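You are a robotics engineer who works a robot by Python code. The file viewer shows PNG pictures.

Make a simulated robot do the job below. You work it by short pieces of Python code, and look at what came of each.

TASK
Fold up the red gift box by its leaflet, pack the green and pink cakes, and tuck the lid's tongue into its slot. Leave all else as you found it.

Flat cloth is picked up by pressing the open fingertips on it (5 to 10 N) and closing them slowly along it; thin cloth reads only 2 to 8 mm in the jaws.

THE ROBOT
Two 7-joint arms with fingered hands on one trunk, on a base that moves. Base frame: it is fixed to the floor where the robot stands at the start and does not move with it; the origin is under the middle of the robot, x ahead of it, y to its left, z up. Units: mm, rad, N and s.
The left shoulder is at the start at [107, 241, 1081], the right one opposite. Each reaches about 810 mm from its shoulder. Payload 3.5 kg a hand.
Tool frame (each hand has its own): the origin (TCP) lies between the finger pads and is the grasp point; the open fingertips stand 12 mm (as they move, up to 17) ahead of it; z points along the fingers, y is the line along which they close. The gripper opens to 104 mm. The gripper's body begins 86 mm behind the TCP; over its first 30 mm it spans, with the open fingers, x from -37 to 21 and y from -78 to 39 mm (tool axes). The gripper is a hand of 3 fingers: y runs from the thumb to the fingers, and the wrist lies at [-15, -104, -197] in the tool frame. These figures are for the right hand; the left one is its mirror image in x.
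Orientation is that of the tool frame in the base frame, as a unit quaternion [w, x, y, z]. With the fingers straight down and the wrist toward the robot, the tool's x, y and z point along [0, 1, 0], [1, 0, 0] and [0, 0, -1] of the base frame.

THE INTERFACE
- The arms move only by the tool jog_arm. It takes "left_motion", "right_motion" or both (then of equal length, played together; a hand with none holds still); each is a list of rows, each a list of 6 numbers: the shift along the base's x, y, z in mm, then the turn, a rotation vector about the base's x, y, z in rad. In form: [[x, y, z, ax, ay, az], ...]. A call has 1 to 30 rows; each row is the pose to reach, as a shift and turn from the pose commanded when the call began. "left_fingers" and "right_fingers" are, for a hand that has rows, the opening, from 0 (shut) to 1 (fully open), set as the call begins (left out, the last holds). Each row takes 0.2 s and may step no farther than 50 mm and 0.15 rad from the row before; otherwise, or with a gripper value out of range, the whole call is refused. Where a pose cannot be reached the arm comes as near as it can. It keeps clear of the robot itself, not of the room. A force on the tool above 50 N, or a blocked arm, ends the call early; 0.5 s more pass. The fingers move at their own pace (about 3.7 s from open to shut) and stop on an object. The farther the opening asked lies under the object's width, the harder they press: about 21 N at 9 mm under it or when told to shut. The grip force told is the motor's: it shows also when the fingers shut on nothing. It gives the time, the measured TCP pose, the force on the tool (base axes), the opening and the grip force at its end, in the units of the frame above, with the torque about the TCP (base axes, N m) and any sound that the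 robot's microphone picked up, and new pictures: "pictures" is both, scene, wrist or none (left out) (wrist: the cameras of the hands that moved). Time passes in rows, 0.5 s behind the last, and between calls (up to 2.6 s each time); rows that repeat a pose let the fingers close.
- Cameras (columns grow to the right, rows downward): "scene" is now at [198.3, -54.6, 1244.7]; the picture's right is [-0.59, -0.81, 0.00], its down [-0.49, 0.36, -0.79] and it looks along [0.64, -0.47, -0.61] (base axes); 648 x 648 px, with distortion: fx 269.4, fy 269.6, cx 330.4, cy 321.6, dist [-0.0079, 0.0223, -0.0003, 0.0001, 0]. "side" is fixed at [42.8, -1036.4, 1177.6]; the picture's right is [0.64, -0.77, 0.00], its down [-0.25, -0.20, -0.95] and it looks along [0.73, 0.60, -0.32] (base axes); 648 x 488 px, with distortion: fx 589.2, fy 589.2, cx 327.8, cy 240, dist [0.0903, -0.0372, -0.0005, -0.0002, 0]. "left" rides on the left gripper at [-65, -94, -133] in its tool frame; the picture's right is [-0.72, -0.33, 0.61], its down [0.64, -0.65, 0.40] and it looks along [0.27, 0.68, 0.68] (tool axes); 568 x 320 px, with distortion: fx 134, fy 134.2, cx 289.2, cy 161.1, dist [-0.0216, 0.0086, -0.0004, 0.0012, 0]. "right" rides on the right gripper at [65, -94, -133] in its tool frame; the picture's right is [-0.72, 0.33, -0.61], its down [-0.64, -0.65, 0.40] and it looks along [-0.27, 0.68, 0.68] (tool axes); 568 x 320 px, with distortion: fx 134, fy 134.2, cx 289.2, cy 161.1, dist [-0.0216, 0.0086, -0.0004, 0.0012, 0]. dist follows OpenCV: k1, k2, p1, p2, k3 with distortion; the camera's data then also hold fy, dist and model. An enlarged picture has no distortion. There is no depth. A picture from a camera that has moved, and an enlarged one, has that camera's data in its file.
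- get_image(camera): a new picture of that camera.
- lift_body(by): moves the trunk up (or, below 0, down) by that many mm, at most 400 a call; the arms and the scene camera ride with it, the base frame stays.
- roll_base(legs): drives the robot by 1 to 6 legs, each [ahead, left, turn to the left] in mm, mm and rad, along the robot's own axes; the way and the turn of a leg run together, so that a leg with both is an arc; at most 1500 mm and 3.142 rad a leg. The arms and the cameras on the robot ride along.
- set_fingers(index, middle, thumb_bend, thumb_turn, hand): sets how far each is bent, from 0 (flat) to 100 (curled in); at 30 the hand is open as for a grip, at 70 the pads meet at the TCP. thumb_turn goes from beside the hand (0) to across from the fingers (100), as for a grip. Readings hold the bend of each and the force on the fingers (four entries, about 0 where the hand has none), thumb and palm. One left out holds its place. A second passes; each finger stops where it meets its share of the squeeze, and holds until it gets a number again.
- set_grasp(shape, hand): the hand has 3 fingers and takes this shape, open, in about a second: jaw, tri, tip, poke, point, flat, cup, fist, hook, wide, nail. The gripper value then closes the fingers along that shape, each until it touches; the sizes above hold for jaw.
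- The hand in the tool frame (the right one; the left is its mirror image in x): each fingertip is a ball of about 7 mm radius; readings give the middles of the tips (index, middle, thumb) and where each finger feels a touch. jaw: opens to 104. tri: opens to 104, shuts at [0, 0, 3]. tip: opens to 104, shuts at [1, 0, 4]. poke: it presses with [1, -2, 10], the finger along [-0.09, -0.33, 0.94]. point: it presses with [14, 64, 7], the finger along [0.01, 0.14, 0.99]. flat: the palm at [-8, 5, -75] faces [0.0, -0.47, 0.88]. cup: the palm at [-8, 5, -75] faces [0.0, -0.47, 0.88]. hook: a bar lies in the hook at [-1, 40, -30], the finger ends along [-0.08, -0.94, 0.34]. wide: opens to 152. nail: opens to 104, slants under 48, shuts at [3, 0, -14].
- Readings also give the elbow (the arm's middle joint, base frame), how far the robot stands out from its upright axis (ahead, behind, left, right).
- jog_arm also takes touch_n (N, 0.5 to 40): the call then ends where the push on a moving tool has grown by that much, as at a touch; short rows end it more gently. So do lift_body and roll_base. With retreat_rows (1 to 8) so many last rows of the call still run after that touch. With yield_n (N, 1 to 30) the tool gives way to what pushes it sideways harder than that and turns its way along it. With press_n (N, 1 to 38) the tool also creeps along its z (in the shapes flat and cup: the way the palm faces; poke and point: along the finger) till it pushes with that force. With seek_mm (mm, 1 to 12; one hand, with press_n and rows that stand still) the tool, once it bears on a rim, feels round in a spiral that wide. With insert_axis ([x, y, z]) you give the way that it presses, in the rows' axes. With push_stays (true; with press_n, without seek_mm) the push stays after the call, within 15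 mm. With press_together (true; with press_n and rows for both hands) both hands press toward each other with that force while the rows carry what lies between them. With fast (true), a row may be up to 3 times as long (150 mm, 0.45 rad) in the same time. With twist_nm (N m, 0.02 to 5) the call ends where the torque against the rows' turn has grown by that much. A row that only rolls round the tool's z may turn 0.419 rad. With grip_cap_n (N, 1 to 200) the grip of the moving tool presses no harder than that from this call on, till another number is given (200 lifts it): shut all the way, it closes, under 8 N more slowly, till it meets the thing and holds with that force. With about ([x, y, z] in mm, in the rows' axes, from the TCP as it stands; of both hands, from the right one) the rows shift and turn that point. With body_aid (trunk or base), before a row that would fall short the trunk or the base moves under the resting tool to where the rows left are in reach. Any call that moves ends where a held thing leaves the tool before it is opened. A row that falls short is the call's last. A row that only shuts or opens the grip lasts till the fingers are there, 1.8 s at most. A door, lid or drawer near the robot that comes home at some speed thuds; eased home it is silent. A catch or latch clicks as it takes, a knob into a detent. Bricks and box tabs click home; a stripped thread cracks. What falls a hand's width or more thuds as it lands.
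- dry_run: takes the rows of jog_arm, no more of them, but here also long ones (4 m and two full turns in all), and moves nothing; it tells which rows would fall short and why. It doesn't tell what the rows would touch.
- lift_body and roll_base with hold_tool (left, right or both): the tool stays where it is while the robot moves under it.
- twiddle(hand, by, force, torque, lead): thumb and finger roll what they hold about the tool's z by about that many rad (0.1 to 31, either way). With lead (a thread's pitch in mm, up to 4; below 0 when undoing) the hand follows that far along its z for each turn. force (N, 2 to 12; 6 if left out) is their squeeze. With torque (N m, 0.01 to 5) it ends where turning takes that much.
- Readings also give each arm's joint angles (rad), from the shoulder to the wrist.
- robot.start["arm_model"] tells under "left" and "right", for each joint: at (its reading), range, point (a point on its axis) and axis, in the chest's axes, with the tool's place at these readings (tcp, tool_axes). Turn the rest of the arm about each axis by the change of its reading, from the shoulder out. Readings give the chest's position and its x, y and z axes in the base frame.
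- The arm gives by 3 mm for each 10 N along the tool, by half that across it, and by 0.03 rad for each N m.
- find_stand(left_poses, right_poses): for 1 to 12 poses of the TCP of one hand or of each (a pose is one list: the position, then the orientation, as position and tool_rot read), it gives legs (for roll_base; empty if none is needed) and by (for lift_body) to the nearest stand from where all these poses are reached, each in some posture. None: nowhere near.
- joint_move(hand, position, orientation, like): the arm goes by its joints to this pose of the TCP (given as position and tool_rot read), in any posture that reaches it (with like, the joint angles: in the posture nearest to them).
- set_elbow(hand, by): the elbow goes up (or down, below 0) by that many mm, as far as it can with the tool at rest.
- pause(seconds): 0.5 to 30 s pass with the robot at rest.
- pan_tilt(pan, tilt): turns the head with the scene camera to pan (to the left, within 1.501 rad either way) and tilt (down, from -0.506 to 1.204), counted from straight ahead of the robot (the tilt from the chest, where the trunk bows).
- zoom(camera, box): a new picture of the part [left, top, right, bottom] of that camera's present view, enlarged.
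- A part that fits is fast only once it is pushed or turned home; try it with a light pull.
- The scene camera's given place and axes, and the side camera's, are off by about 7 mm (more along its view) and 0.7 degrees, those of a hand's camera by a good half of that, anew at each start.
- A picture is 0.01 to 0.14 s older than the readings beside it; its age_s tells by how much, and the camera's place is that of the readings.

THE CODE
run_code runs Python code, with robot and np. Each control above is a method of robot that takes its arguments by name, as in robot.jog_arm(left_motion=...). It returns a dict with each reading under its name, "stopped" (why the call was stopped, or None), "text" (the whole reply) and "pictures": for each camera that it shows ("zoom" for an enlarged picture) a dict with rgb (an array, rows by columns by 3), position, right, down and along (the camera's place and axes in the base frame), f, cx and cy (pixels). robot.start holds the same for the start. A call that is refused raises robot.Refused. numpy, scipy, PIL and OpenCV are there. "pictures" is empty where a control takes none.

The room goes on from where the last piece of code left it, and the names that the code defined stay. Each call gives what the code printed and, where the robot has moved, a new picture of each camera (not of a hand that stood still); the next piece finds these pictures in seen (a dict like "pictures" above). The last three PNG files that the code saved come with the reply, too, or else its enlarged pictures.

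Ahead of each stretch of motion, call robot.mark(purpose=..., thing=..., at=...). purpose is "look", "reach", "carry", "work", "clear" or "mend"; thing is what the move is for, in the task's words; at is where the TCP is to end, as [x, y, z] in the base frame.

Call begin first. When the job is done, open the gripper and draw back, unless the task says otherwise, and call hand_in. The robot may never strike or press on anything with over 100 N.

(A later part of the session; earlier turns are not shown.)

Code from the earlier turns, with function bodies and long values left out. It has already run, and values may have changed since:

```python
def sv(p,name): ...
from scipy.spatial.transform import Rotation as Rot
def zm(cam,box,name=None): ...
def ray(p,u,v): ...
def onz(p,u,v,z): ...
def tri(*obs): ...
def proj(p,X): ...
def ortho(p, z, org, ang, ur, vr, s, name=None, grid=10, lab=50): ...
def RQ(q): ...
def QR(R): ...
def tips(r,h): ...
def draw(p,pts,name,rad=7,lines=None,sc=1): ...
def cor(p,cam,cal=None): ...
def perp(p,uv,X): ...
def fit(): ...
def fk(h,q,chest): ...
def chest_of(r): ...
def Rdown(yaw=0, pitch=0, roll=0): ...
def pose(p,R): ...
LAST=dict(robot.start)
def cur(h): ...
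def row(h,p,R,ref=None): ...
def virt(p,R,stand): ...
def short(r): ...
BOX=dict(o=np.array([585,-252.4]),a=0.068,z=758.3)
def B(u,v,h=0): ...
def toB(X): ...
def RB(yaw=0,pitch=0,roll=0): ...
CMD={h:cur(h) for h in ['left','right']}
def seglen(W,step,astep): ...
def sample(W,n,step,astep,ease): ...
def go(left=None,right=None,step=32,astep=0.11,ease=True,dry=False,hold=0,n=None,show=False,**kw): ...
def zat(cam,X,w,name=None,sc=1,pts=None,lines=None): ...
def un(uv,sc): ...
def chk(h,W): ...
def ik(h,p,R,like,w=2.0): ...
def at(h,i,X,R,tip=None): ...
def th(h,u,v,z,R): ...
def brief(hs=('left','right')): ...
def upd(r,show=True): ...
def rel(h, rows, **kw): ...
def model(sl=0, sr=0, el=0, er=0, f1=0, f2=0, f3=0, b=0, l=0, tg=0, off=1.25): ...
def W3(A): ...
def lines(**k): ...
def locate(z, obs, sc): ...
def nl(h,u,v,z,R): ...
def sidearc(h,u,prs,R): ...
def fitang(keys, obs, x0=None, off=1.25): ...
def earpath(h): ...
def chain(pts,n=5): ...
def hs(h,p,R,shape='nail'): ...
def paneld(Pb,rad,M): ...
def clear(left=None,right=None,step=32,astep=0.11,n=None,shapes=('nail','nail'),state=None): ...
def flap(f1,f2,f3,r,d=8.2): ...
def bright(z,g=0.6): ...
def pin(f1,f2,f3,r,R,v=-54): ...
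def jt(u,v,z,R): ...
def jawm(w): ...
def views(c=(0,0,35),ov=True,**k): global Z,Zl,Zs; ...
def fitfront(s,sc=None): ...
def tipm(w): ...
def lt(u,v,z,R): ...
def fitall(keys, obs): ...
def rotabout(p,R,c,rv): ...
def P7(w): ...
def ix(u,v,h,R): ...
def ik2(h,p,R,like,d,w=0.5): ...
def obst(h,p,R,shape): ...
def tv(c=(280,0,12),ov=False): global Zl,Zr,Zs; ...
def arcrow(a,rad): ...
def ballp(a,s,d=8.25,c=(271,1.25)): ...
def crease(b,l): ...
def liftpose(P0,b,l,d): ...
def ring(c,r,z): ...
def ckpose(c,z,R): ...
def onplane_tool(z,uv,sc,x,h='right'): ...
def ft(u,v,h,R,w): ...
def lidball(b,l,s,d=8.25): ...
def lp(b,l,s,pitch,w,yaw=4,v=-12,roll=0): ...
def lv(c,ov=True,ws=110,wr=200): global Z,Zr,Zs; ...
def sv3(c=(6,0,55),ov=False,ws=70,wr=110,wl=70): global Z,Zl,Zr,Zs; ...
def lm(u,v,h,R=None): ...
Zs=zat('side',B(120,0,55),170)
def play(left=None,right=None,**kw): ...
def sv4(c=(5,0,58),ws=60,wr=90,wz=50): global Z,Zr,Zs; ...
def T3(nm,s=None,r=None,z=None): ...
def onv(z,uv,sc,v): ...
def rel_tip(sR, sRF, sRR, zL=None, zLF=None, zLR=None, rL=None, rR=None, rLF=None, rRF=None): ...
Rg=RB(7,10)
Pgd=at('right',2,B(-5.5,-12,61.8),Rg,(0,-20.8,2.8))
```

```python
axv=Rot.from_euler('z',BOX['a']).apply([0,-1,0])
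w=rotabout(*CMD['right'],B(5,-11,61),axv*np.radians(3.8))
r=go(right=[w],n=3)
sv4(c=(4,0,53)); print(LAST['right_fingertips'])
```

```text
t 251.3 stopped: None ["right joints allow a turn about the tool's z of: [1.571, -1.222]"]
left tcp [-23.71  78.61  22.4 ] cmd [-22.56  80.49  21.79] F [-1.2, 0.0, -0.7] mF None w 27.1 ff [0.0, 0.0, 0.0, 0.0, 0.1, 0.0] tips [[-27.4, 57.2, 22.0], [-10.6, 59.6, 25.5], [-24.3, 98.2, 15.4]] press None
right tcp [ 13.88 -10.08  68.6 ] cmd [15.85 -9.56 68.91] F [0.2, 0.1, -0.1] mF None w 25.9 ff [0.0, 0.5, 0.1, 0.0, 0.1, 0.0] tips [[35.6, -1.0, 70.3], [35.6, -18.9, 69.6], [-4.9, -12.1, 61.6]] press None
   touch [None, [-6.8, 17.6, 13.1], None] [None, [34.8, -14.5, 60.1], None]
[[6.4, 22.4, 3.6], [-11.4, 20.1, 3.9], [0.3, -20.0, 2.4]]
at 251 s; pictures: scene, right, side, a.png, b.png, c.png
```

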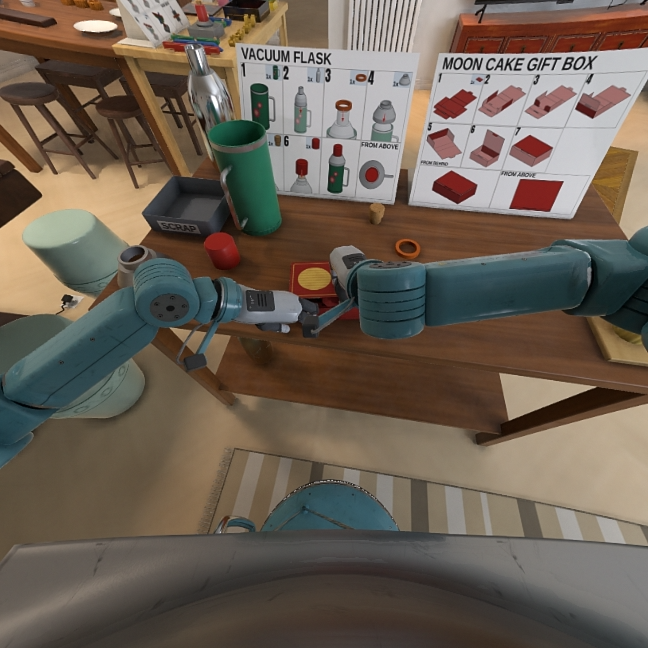

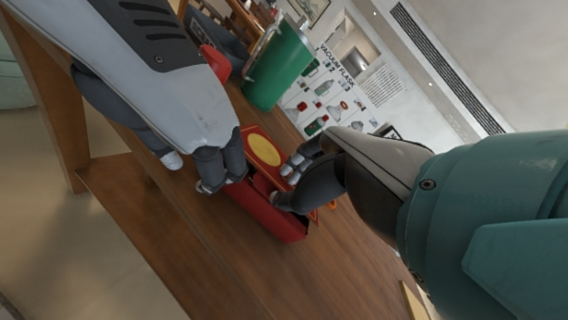

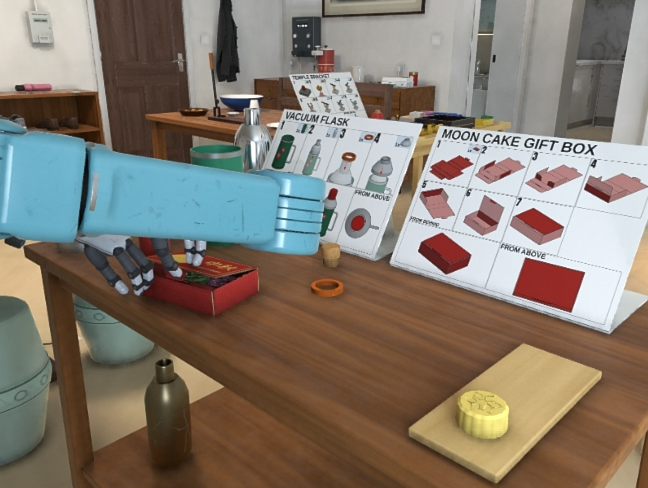

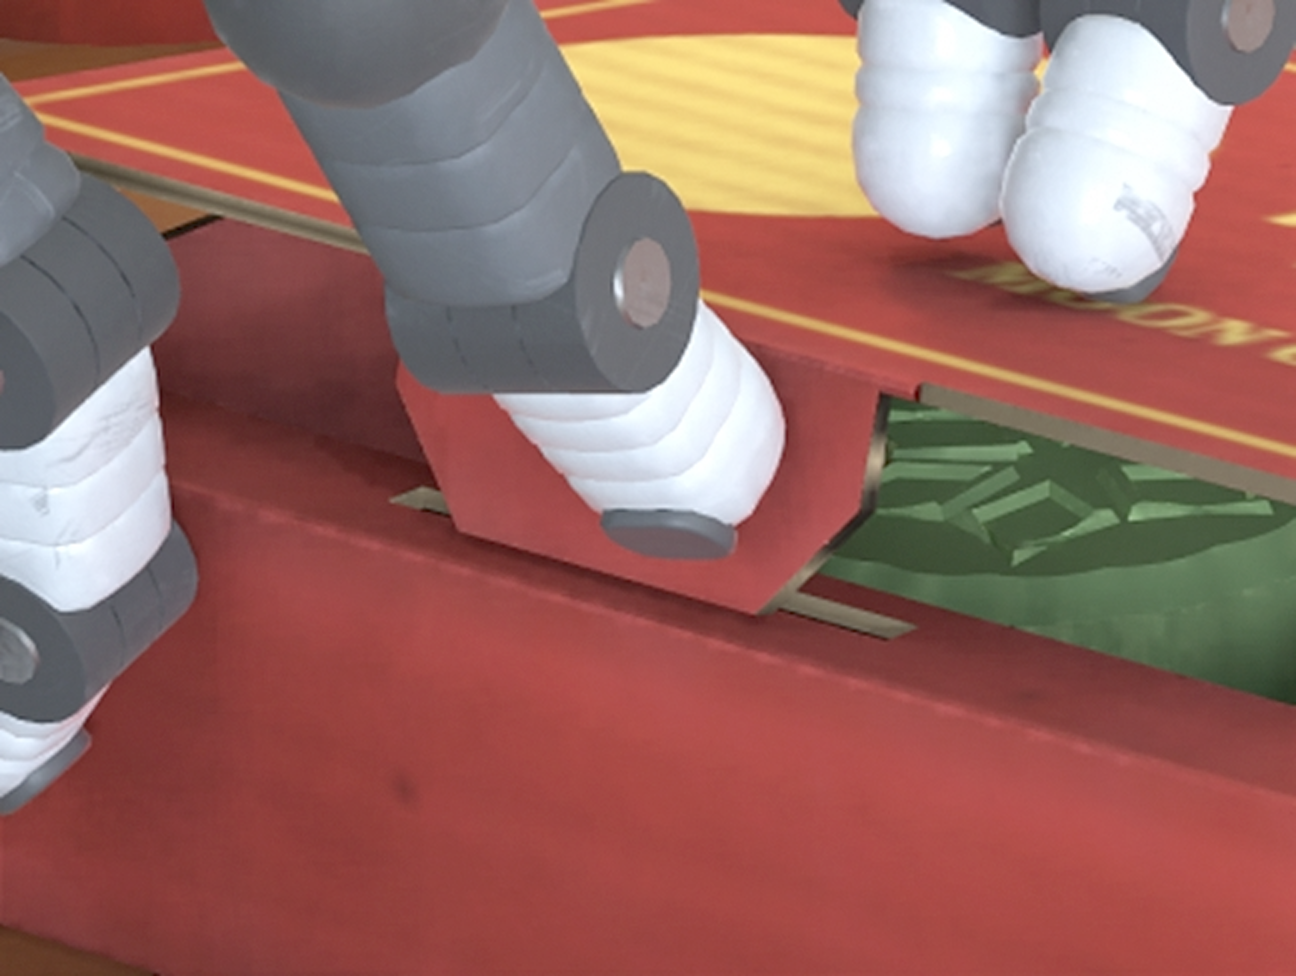

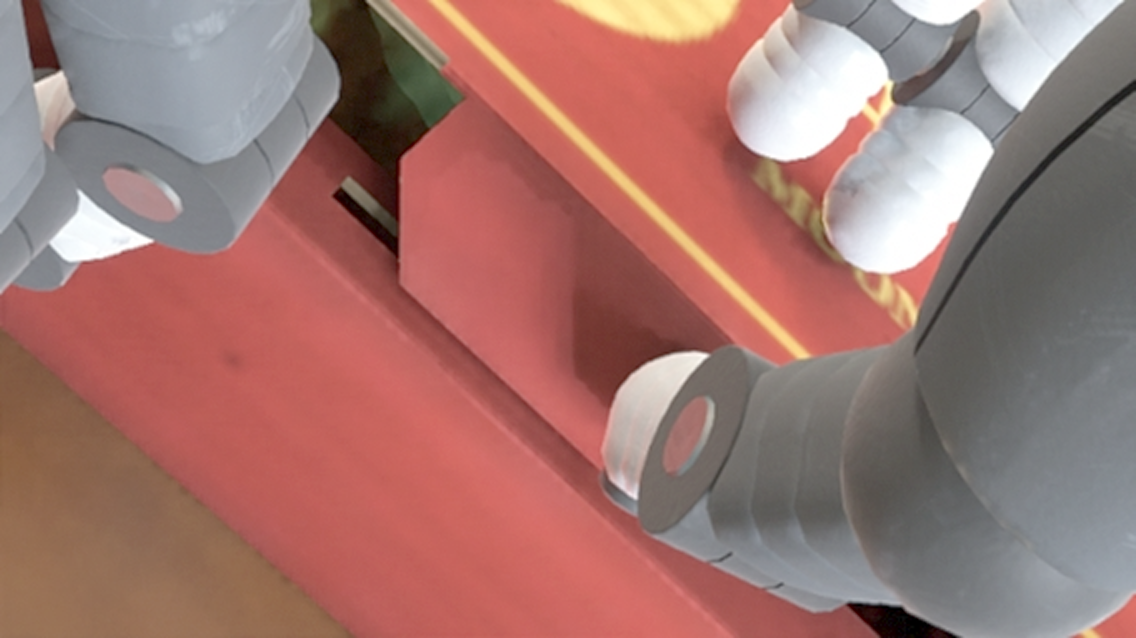

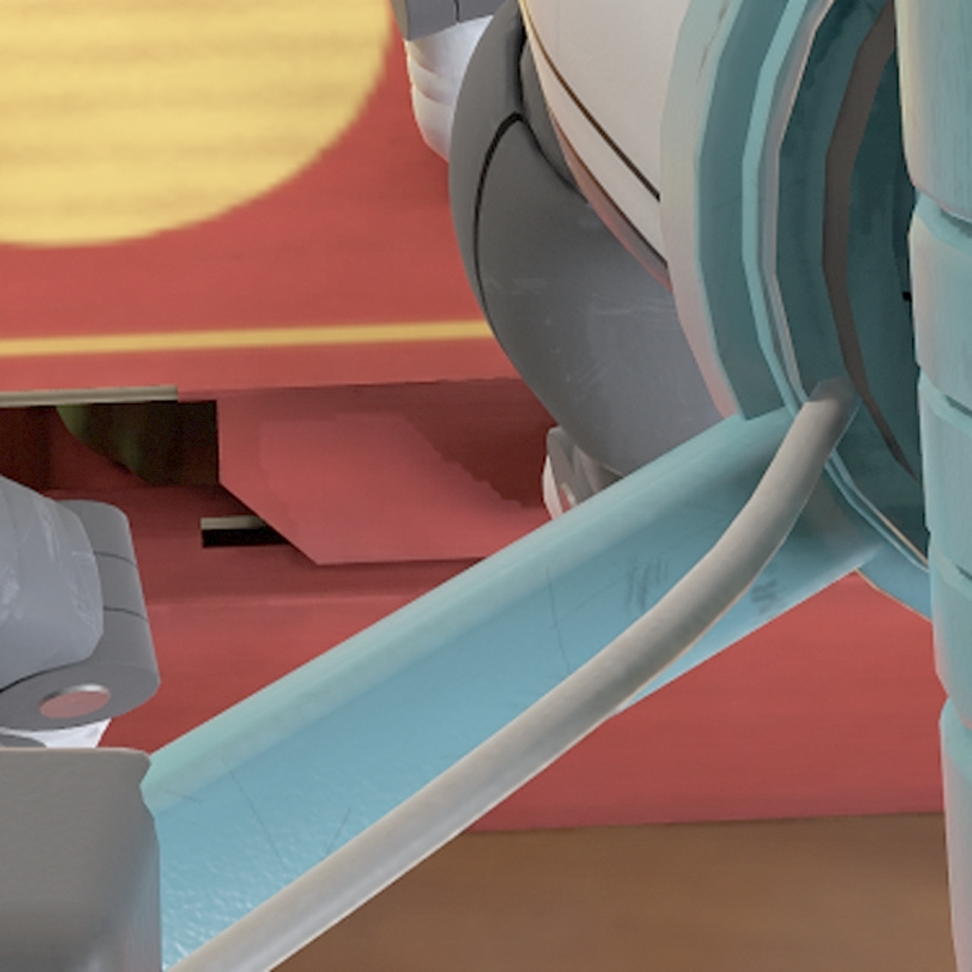

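```python
r=rel('right',[[1.2,0,0.2],[2.3,0,0.3],[3.0,0,0.3]])
sv4(c=(4,0,53)); print(LAST['right_fingertips'])
```

```text
t 251.8 stopped stopped in row 1 (right hand): the held thing left the tool; the commanded pose is now the measured one ['stopped in row 1 (right hand): the held thing left the tool; the commanded pose is now the measured one']
left tcp [-23.71  78.61  22.4 ] cmd [-22.56  80.49  21.79] F [-0.2, 0.1, -0.2] mF None w 27.1 ff [0.0, 0.1, 0.0, 0.1, 0.1, 0.1] tips [[-27.4, 57.2, 22.0], [-10.6, 59.6, 25.5], [-24.3, 98.2, 15.4]] press None
right tcp [ 14.96 -10.33  70.2 ] cmd [ 14.96 -10.33  70.2 ] F [0.3, -0.4, 0.6] mF None w 27.5 ff [0.0, 0.6, 0.1, 0.0, 0.0, 0.0] tips [[35.3, -2.0, 71.3], [36.6, -19.2, 71.2], [-5.1, -13.1, 62.2]] press None
   touch [None, [-7.5, 19.5, 11.8], None] [None, [37.4, -15.2, 63.4], None]
[[5.8, 20.9, 3.9], [-11.4, 20.1, 3.9], [-0.2, -21.6, 3.0]]
at 252 s; pictures: scene, side, a.png, b.png, c.png
```

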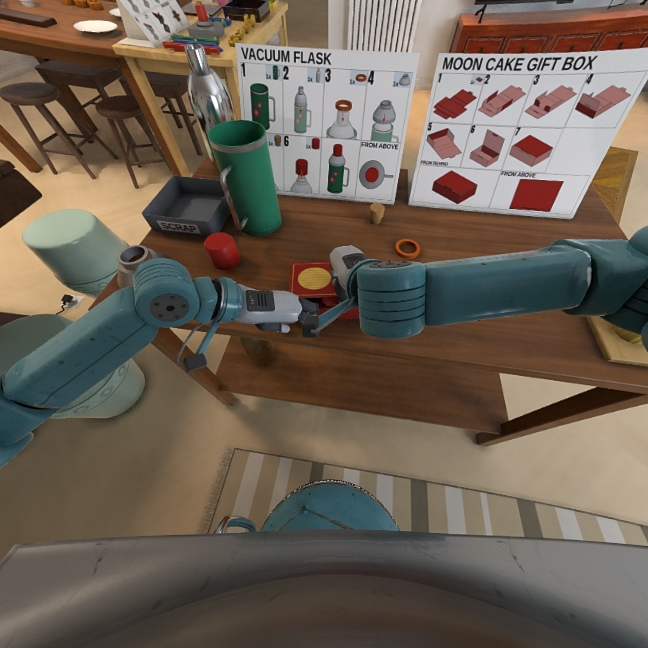

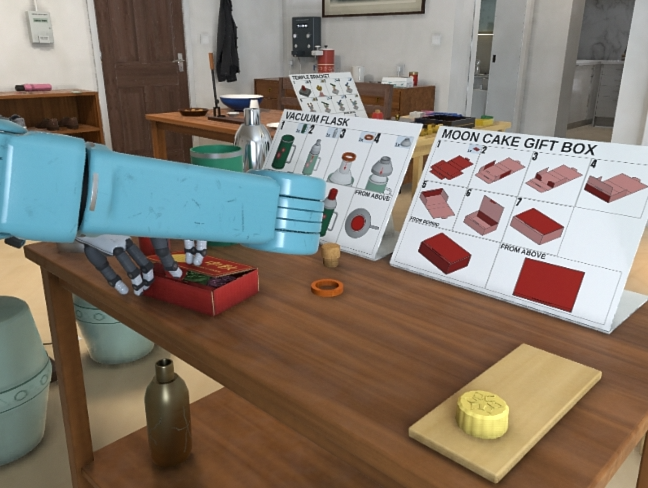

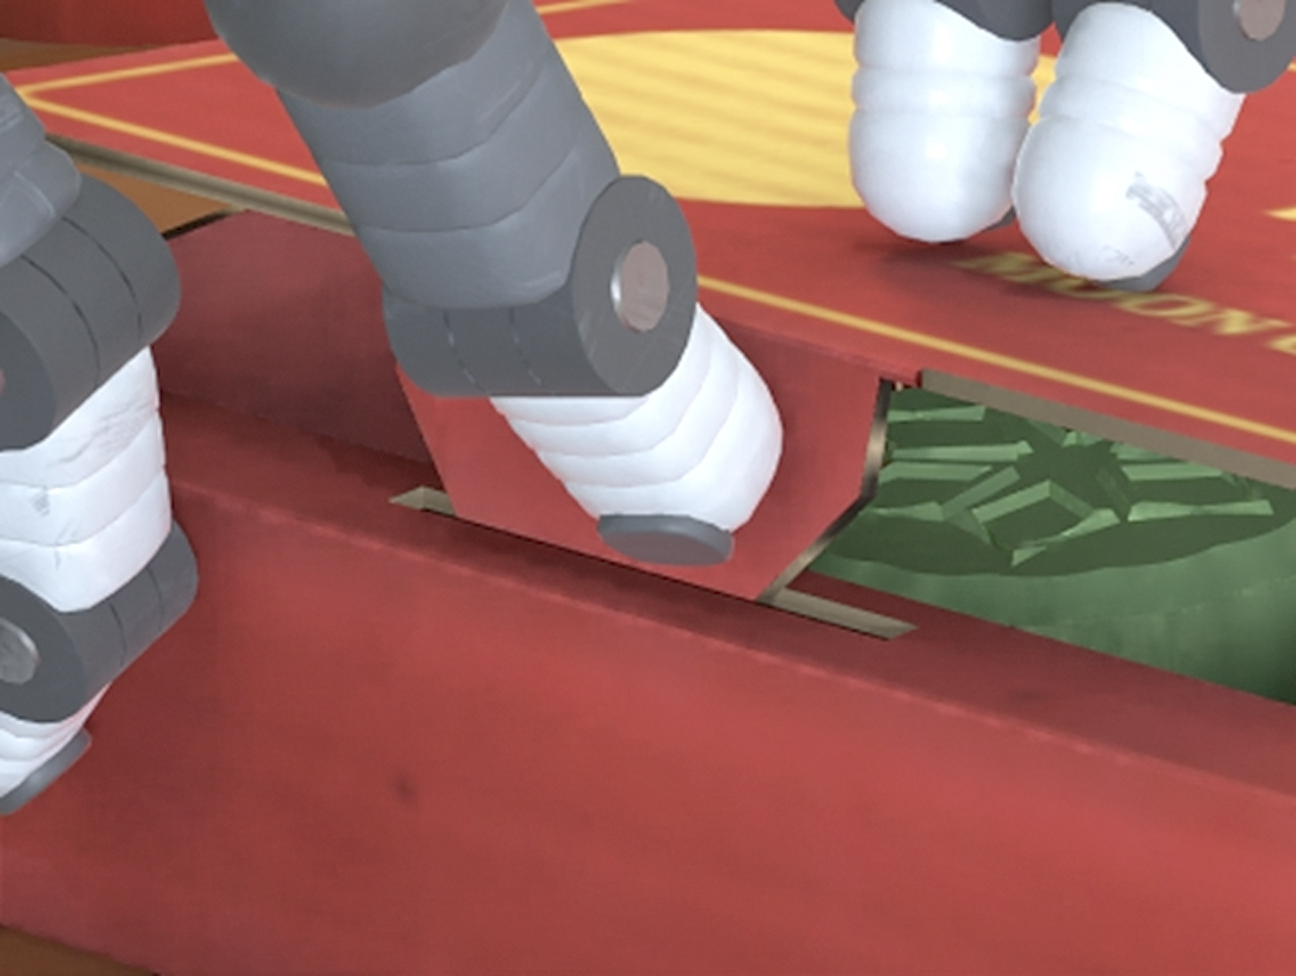

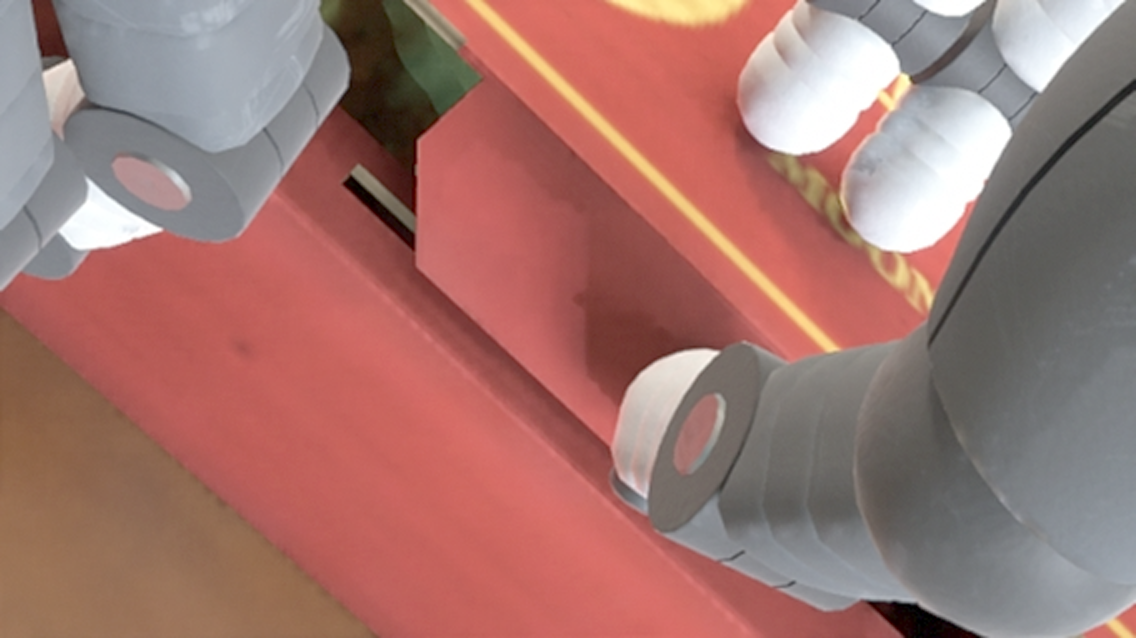

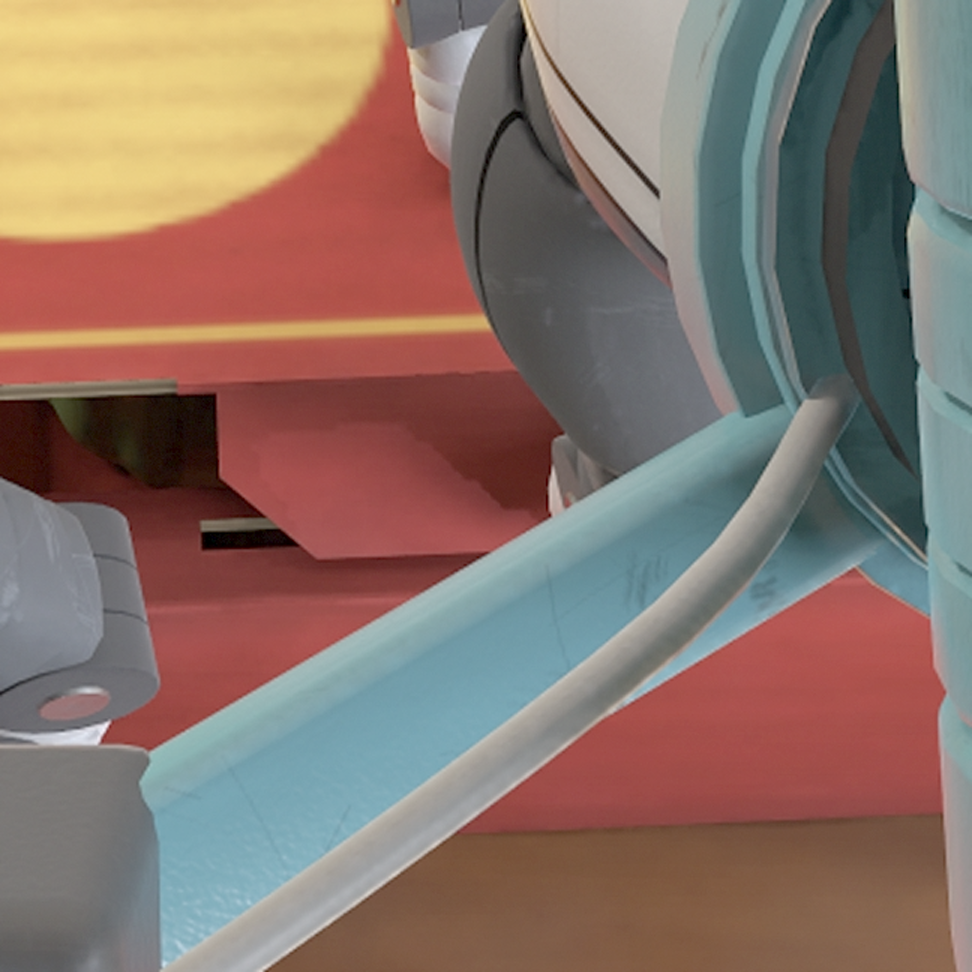

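```python
r=rel('right',[[1.2,0,0],[2.3,0,0],[3.0,0,0]])
sv4(c=(4,0,53)); print(LAST['right_fingertips'])
```

```text
t 252.8 stopped None []
left tcp [-23.81  78.62  22.4 ] cmd [-22.56  80.49  21.79] F [1.2, -0.9, 0.3] mF None w 27.1 ff [0.0, 0.0, 0.1, 0.1, 0.1, 0.1] tips [[-27.5, 57.2, 22.0], [-10.7, 59.7, 25.5], [-24.4, 98.2, 15.4]] press None
right tcp [19.28 -9.72 69.8 ] cmd [ 17.96 -10.33  70.2 ] F [-0.5, -0.7, 1.2] mF None w 27.9 ff [0.0, 0.7, 0.1, 0.0, 0.3, 0.1] tips [[39.7, -1.4, 70.9], [41.6, -18.4, 71.0], [-0.8, -12.4, 61.8]] press None
   touch [None, [-7.3, 18.8, 12.0], None] [None, [41.1, -14.5, 62.6], None]
[[5.8, 20.9, 3.9], [-11.3, 20.8, 3.9], [-0.2, -21.6, 3.0]]
at 253 s; pictures: scene, side, a.png, b.png, c.png
```

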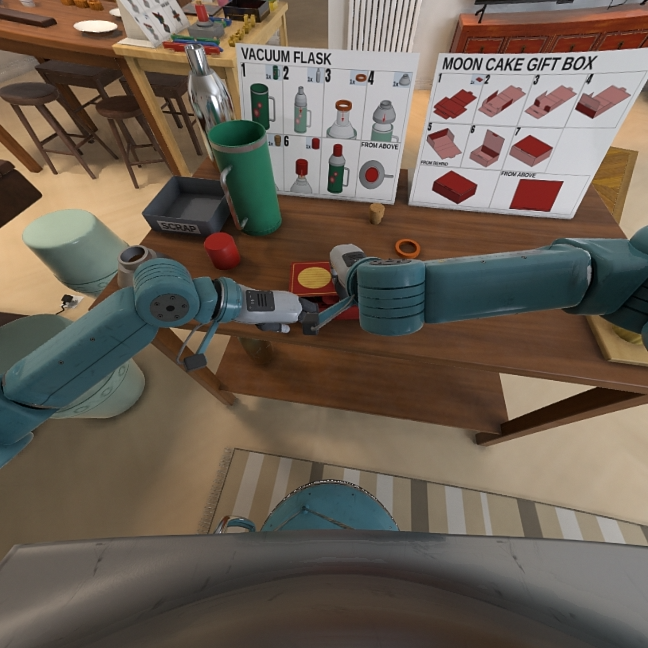

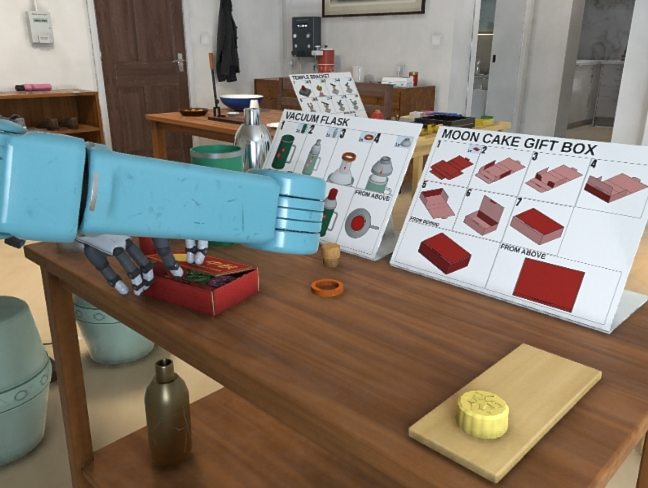

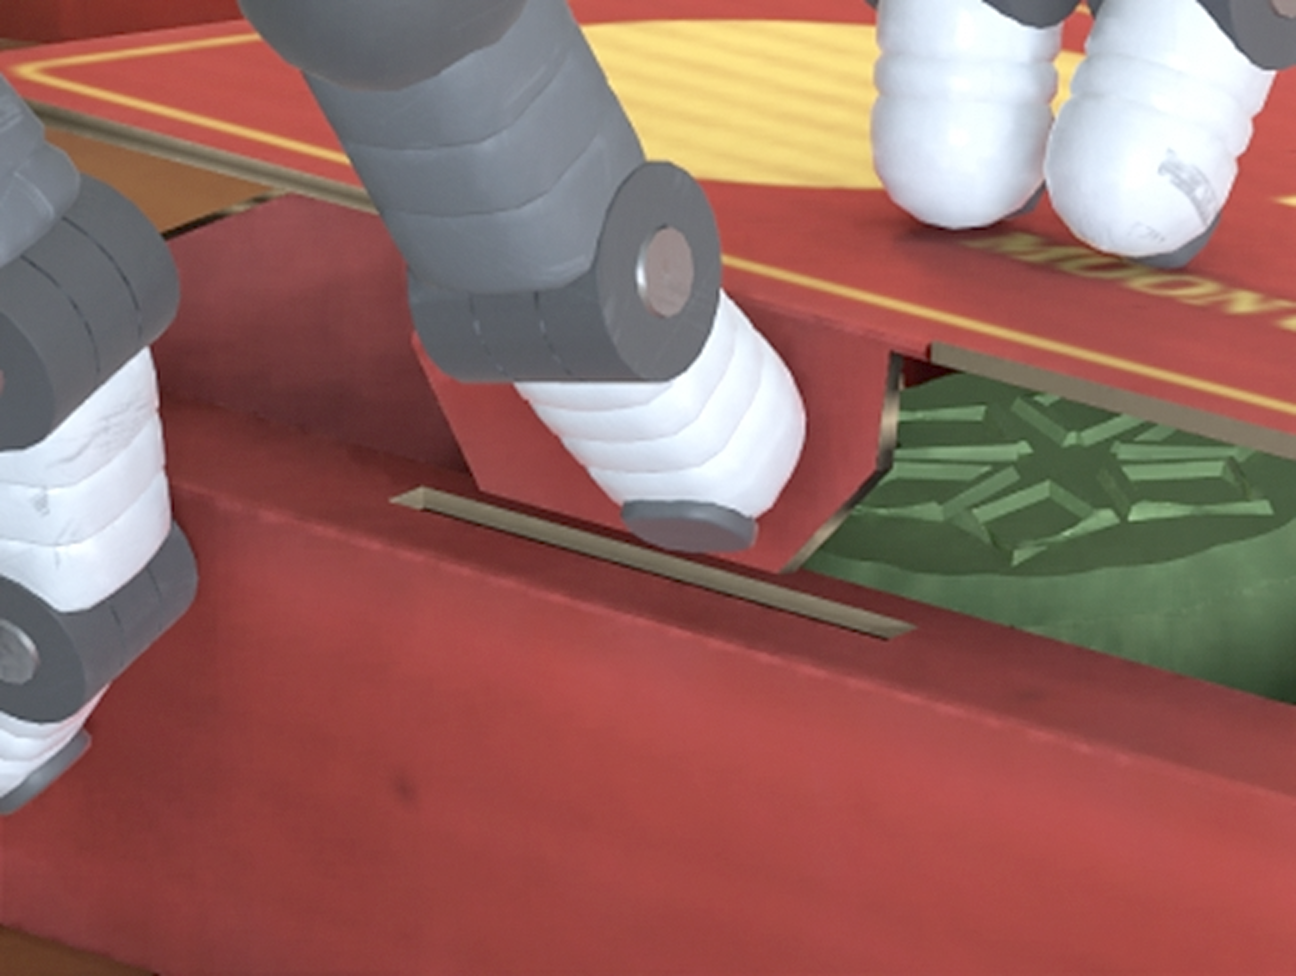

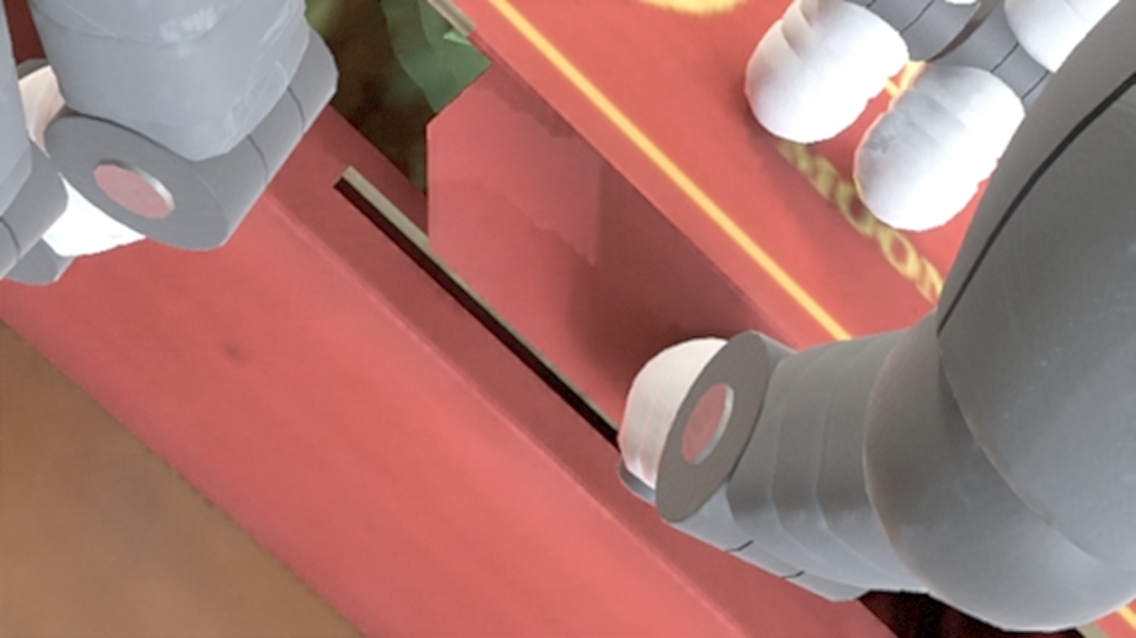

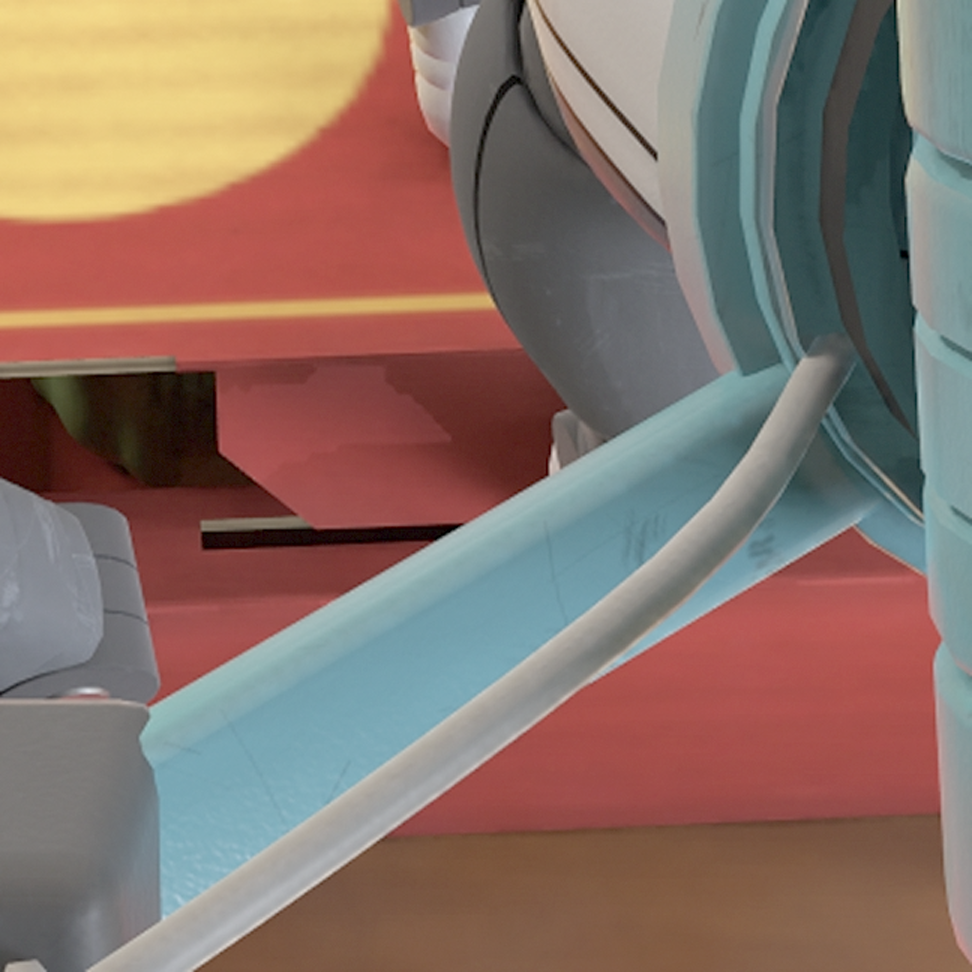

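```python
rel_tip((780,573),(887,640),(918,628),(316,529),(201,550),(201,521),rL=(428,247),rLF=(332,186))
print(onv(Zs,(780,573),2,-17.3),onv(Zs,(797,572),2,-17.3),'mid',onv(Zs,(878,467),2,-26.1),'crease',onv(Zs,(891,352),2,-26.1))
print('nail bottom',onv(Zs,(700,553),2,-12.4))
```

```text
side, known v: [-0.1   3.26] slot width [ 3.32 -0.16] F [  0.71 -28.1   47.4 ]
from elevations: [-0.78  3.66] [ 0.01  0.04 -0.06]
[  0.61 -17.3   50.66] [  2.38 -17.3   50.13] mid [  3.11 -26.1   60.43] crease [  5.37 -26.1   69.13]
nail bottom [ -2.78 -12.4   52.43]
at 253 s; pictures: none, as the robot has not moved
```

```python
r=rel('right',[[0.6,0,-0.4],[0.9,0,-1.4],[0.9,0,-2.6],[0.9,0,-3.6],[0.9,0,-4.3]])
sv4(c=(4,0,53)); print(LAST['right_fingertips'])
```

```text
t 253.9 stopped None []
left tcp [-23.92  78.54  22.5 ] cmd [-22.56  80.49  21.79] F [-0.1, -0.2, -0.6] mF None w 27.1 ff [0.1, 0.0, 0.1, 0.1, 0.0, 0.0] tips [[-27.6, 57.1, 22.1], [-10.8, 59.6, 25.6], [-24.5, 98.1, 15.5]] press None
right tcp [20.19 -9.74 68.4 ] cmd [ 18.86 -10.33  65.9 ] F [0.7, 0.3, 5.6] mF None w 27.5 ff [0.0, 6.1, 0.0, 0.1, 0.1, 0.1] tips [[40.6, -1.4, 69.6], [42.5, -18.4, 69.7], [-0.0, -12.7, 60.1]] press None
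   touch [None, [-6.9, 19.0, 12.1], None] [None, [42.2, -14.1, 61.3], None]
[[5.8, 20.9, 3.9], [-11.3, 20.8, 3.9], [-0.5, -21.8, 3.1]]
at 254 s; pictures: scene, side, a.png, b.png, c.png
```

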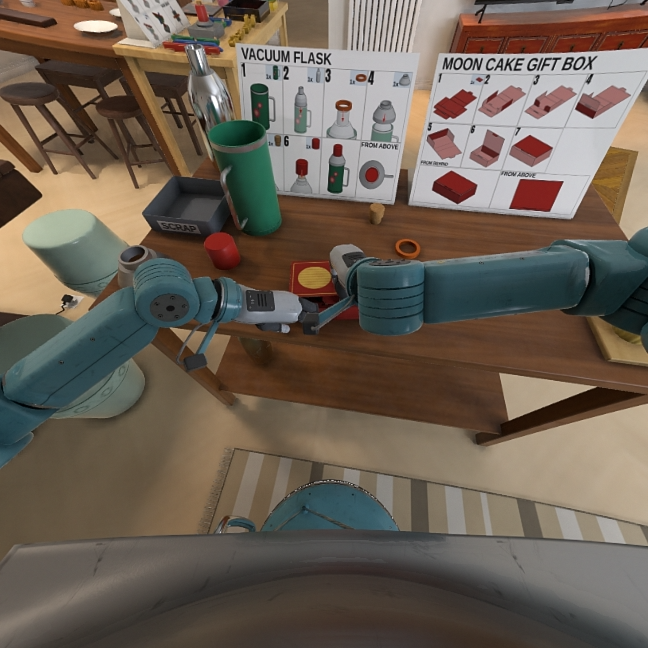

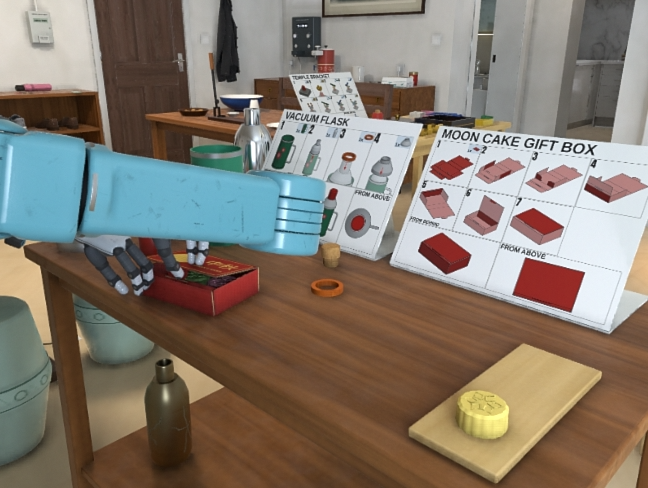

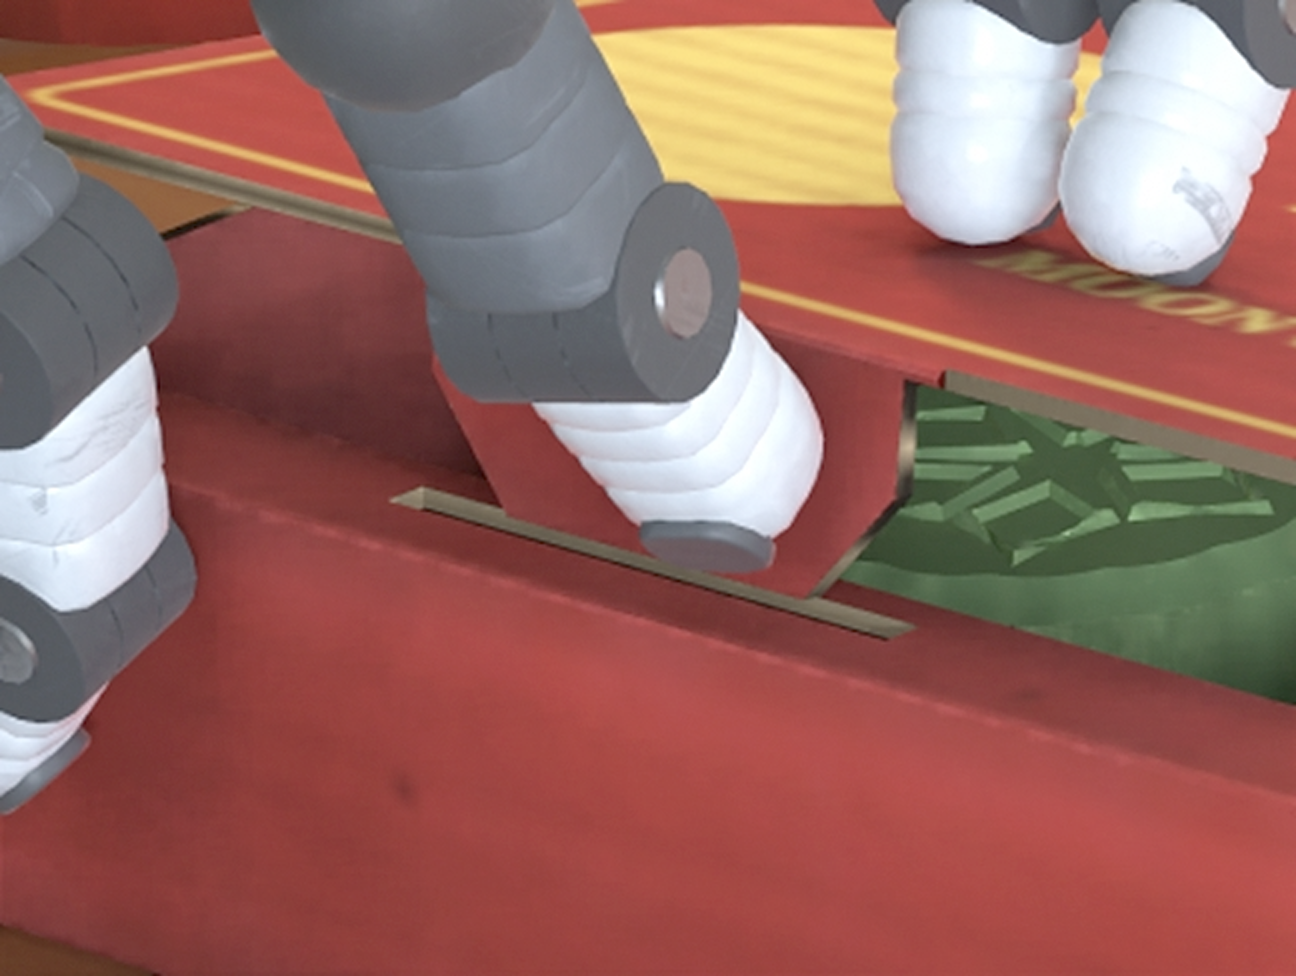

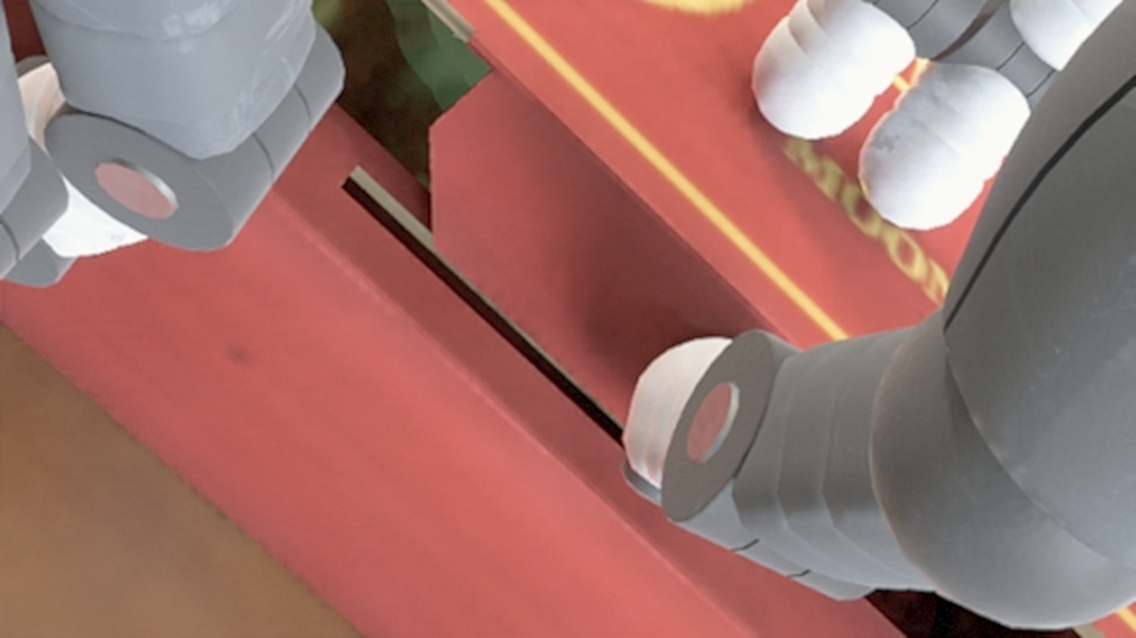

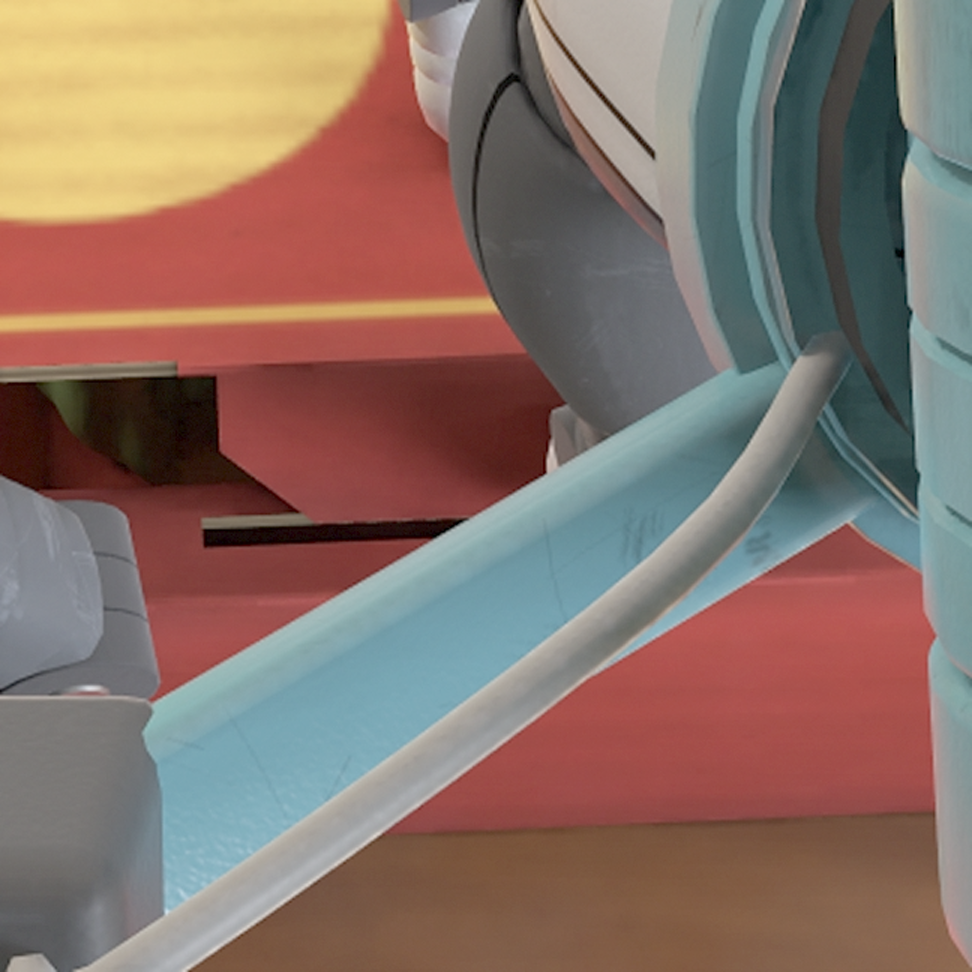

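```python
rel_tip((805,600),(887,640),(918,628),(316,525),(203,548),(203,519),rL=(433,249),rLF=(341,186))
print(onv(Zs,(805,600),2,-17.3),'crease',onv(Zs,(904,380),2,-26.1))
r=rel('right',[[0,0,1.6],[0,0,2.7],[-0.7,0,2.9],[-1.3,0,2.9]])
sv4(c=(4,0,53)); print(LAST['right_fingertips'])
```

```text
side, known v: [2.27 0.2 ] slot width [ 3.32 -0.16] F [  0.71 -28.1   47.4 ]
from elevations: [1.6  0.54] [-0.02 -0.07  0.09]
[  2.98 -17.3   47.6 ] crease [  6.5  -26.1   66.46]
t 254.8 stopped None []
left tcp [-23.82  78.53  22.4 ] cmd [-22.56  80.49  21.79] F [-0.1, -0.1, 1.0] mF None w 27.1 ff [0.1, 0.1, 0.1, 0.0, 0.0, 0.0] tips [[-27.5, 57.1, 22.0], [-10.7, 59.6, 25.5], [-24.4, 98.1, 15.4]] press None
right tcp [18.3  -9.48 68.  ] cmd [ 17.56 -10.33  68.8 ] F [0.0, 0.2, -0.6] mF None w 27.0 ff [0.1, 0.5, 0.0, 0.1, 0.1, 0.0] tips [[38.7, -1.2, 69.1], [40.6, -18.2, 69.2], [-1.9, -12.5, 59.9]] press None
   touch [None, [-6.6, 19.4, 12.3], None] [None, [40.7, -13.5, 60.7], None]
[[5.8, 20.9, 3.9], [-11.3, 20.8, 3.9], [-0.5, -21.8, 3.1]]
at 255 s; pictures: scene, side, a.png, b.png, c.png
```

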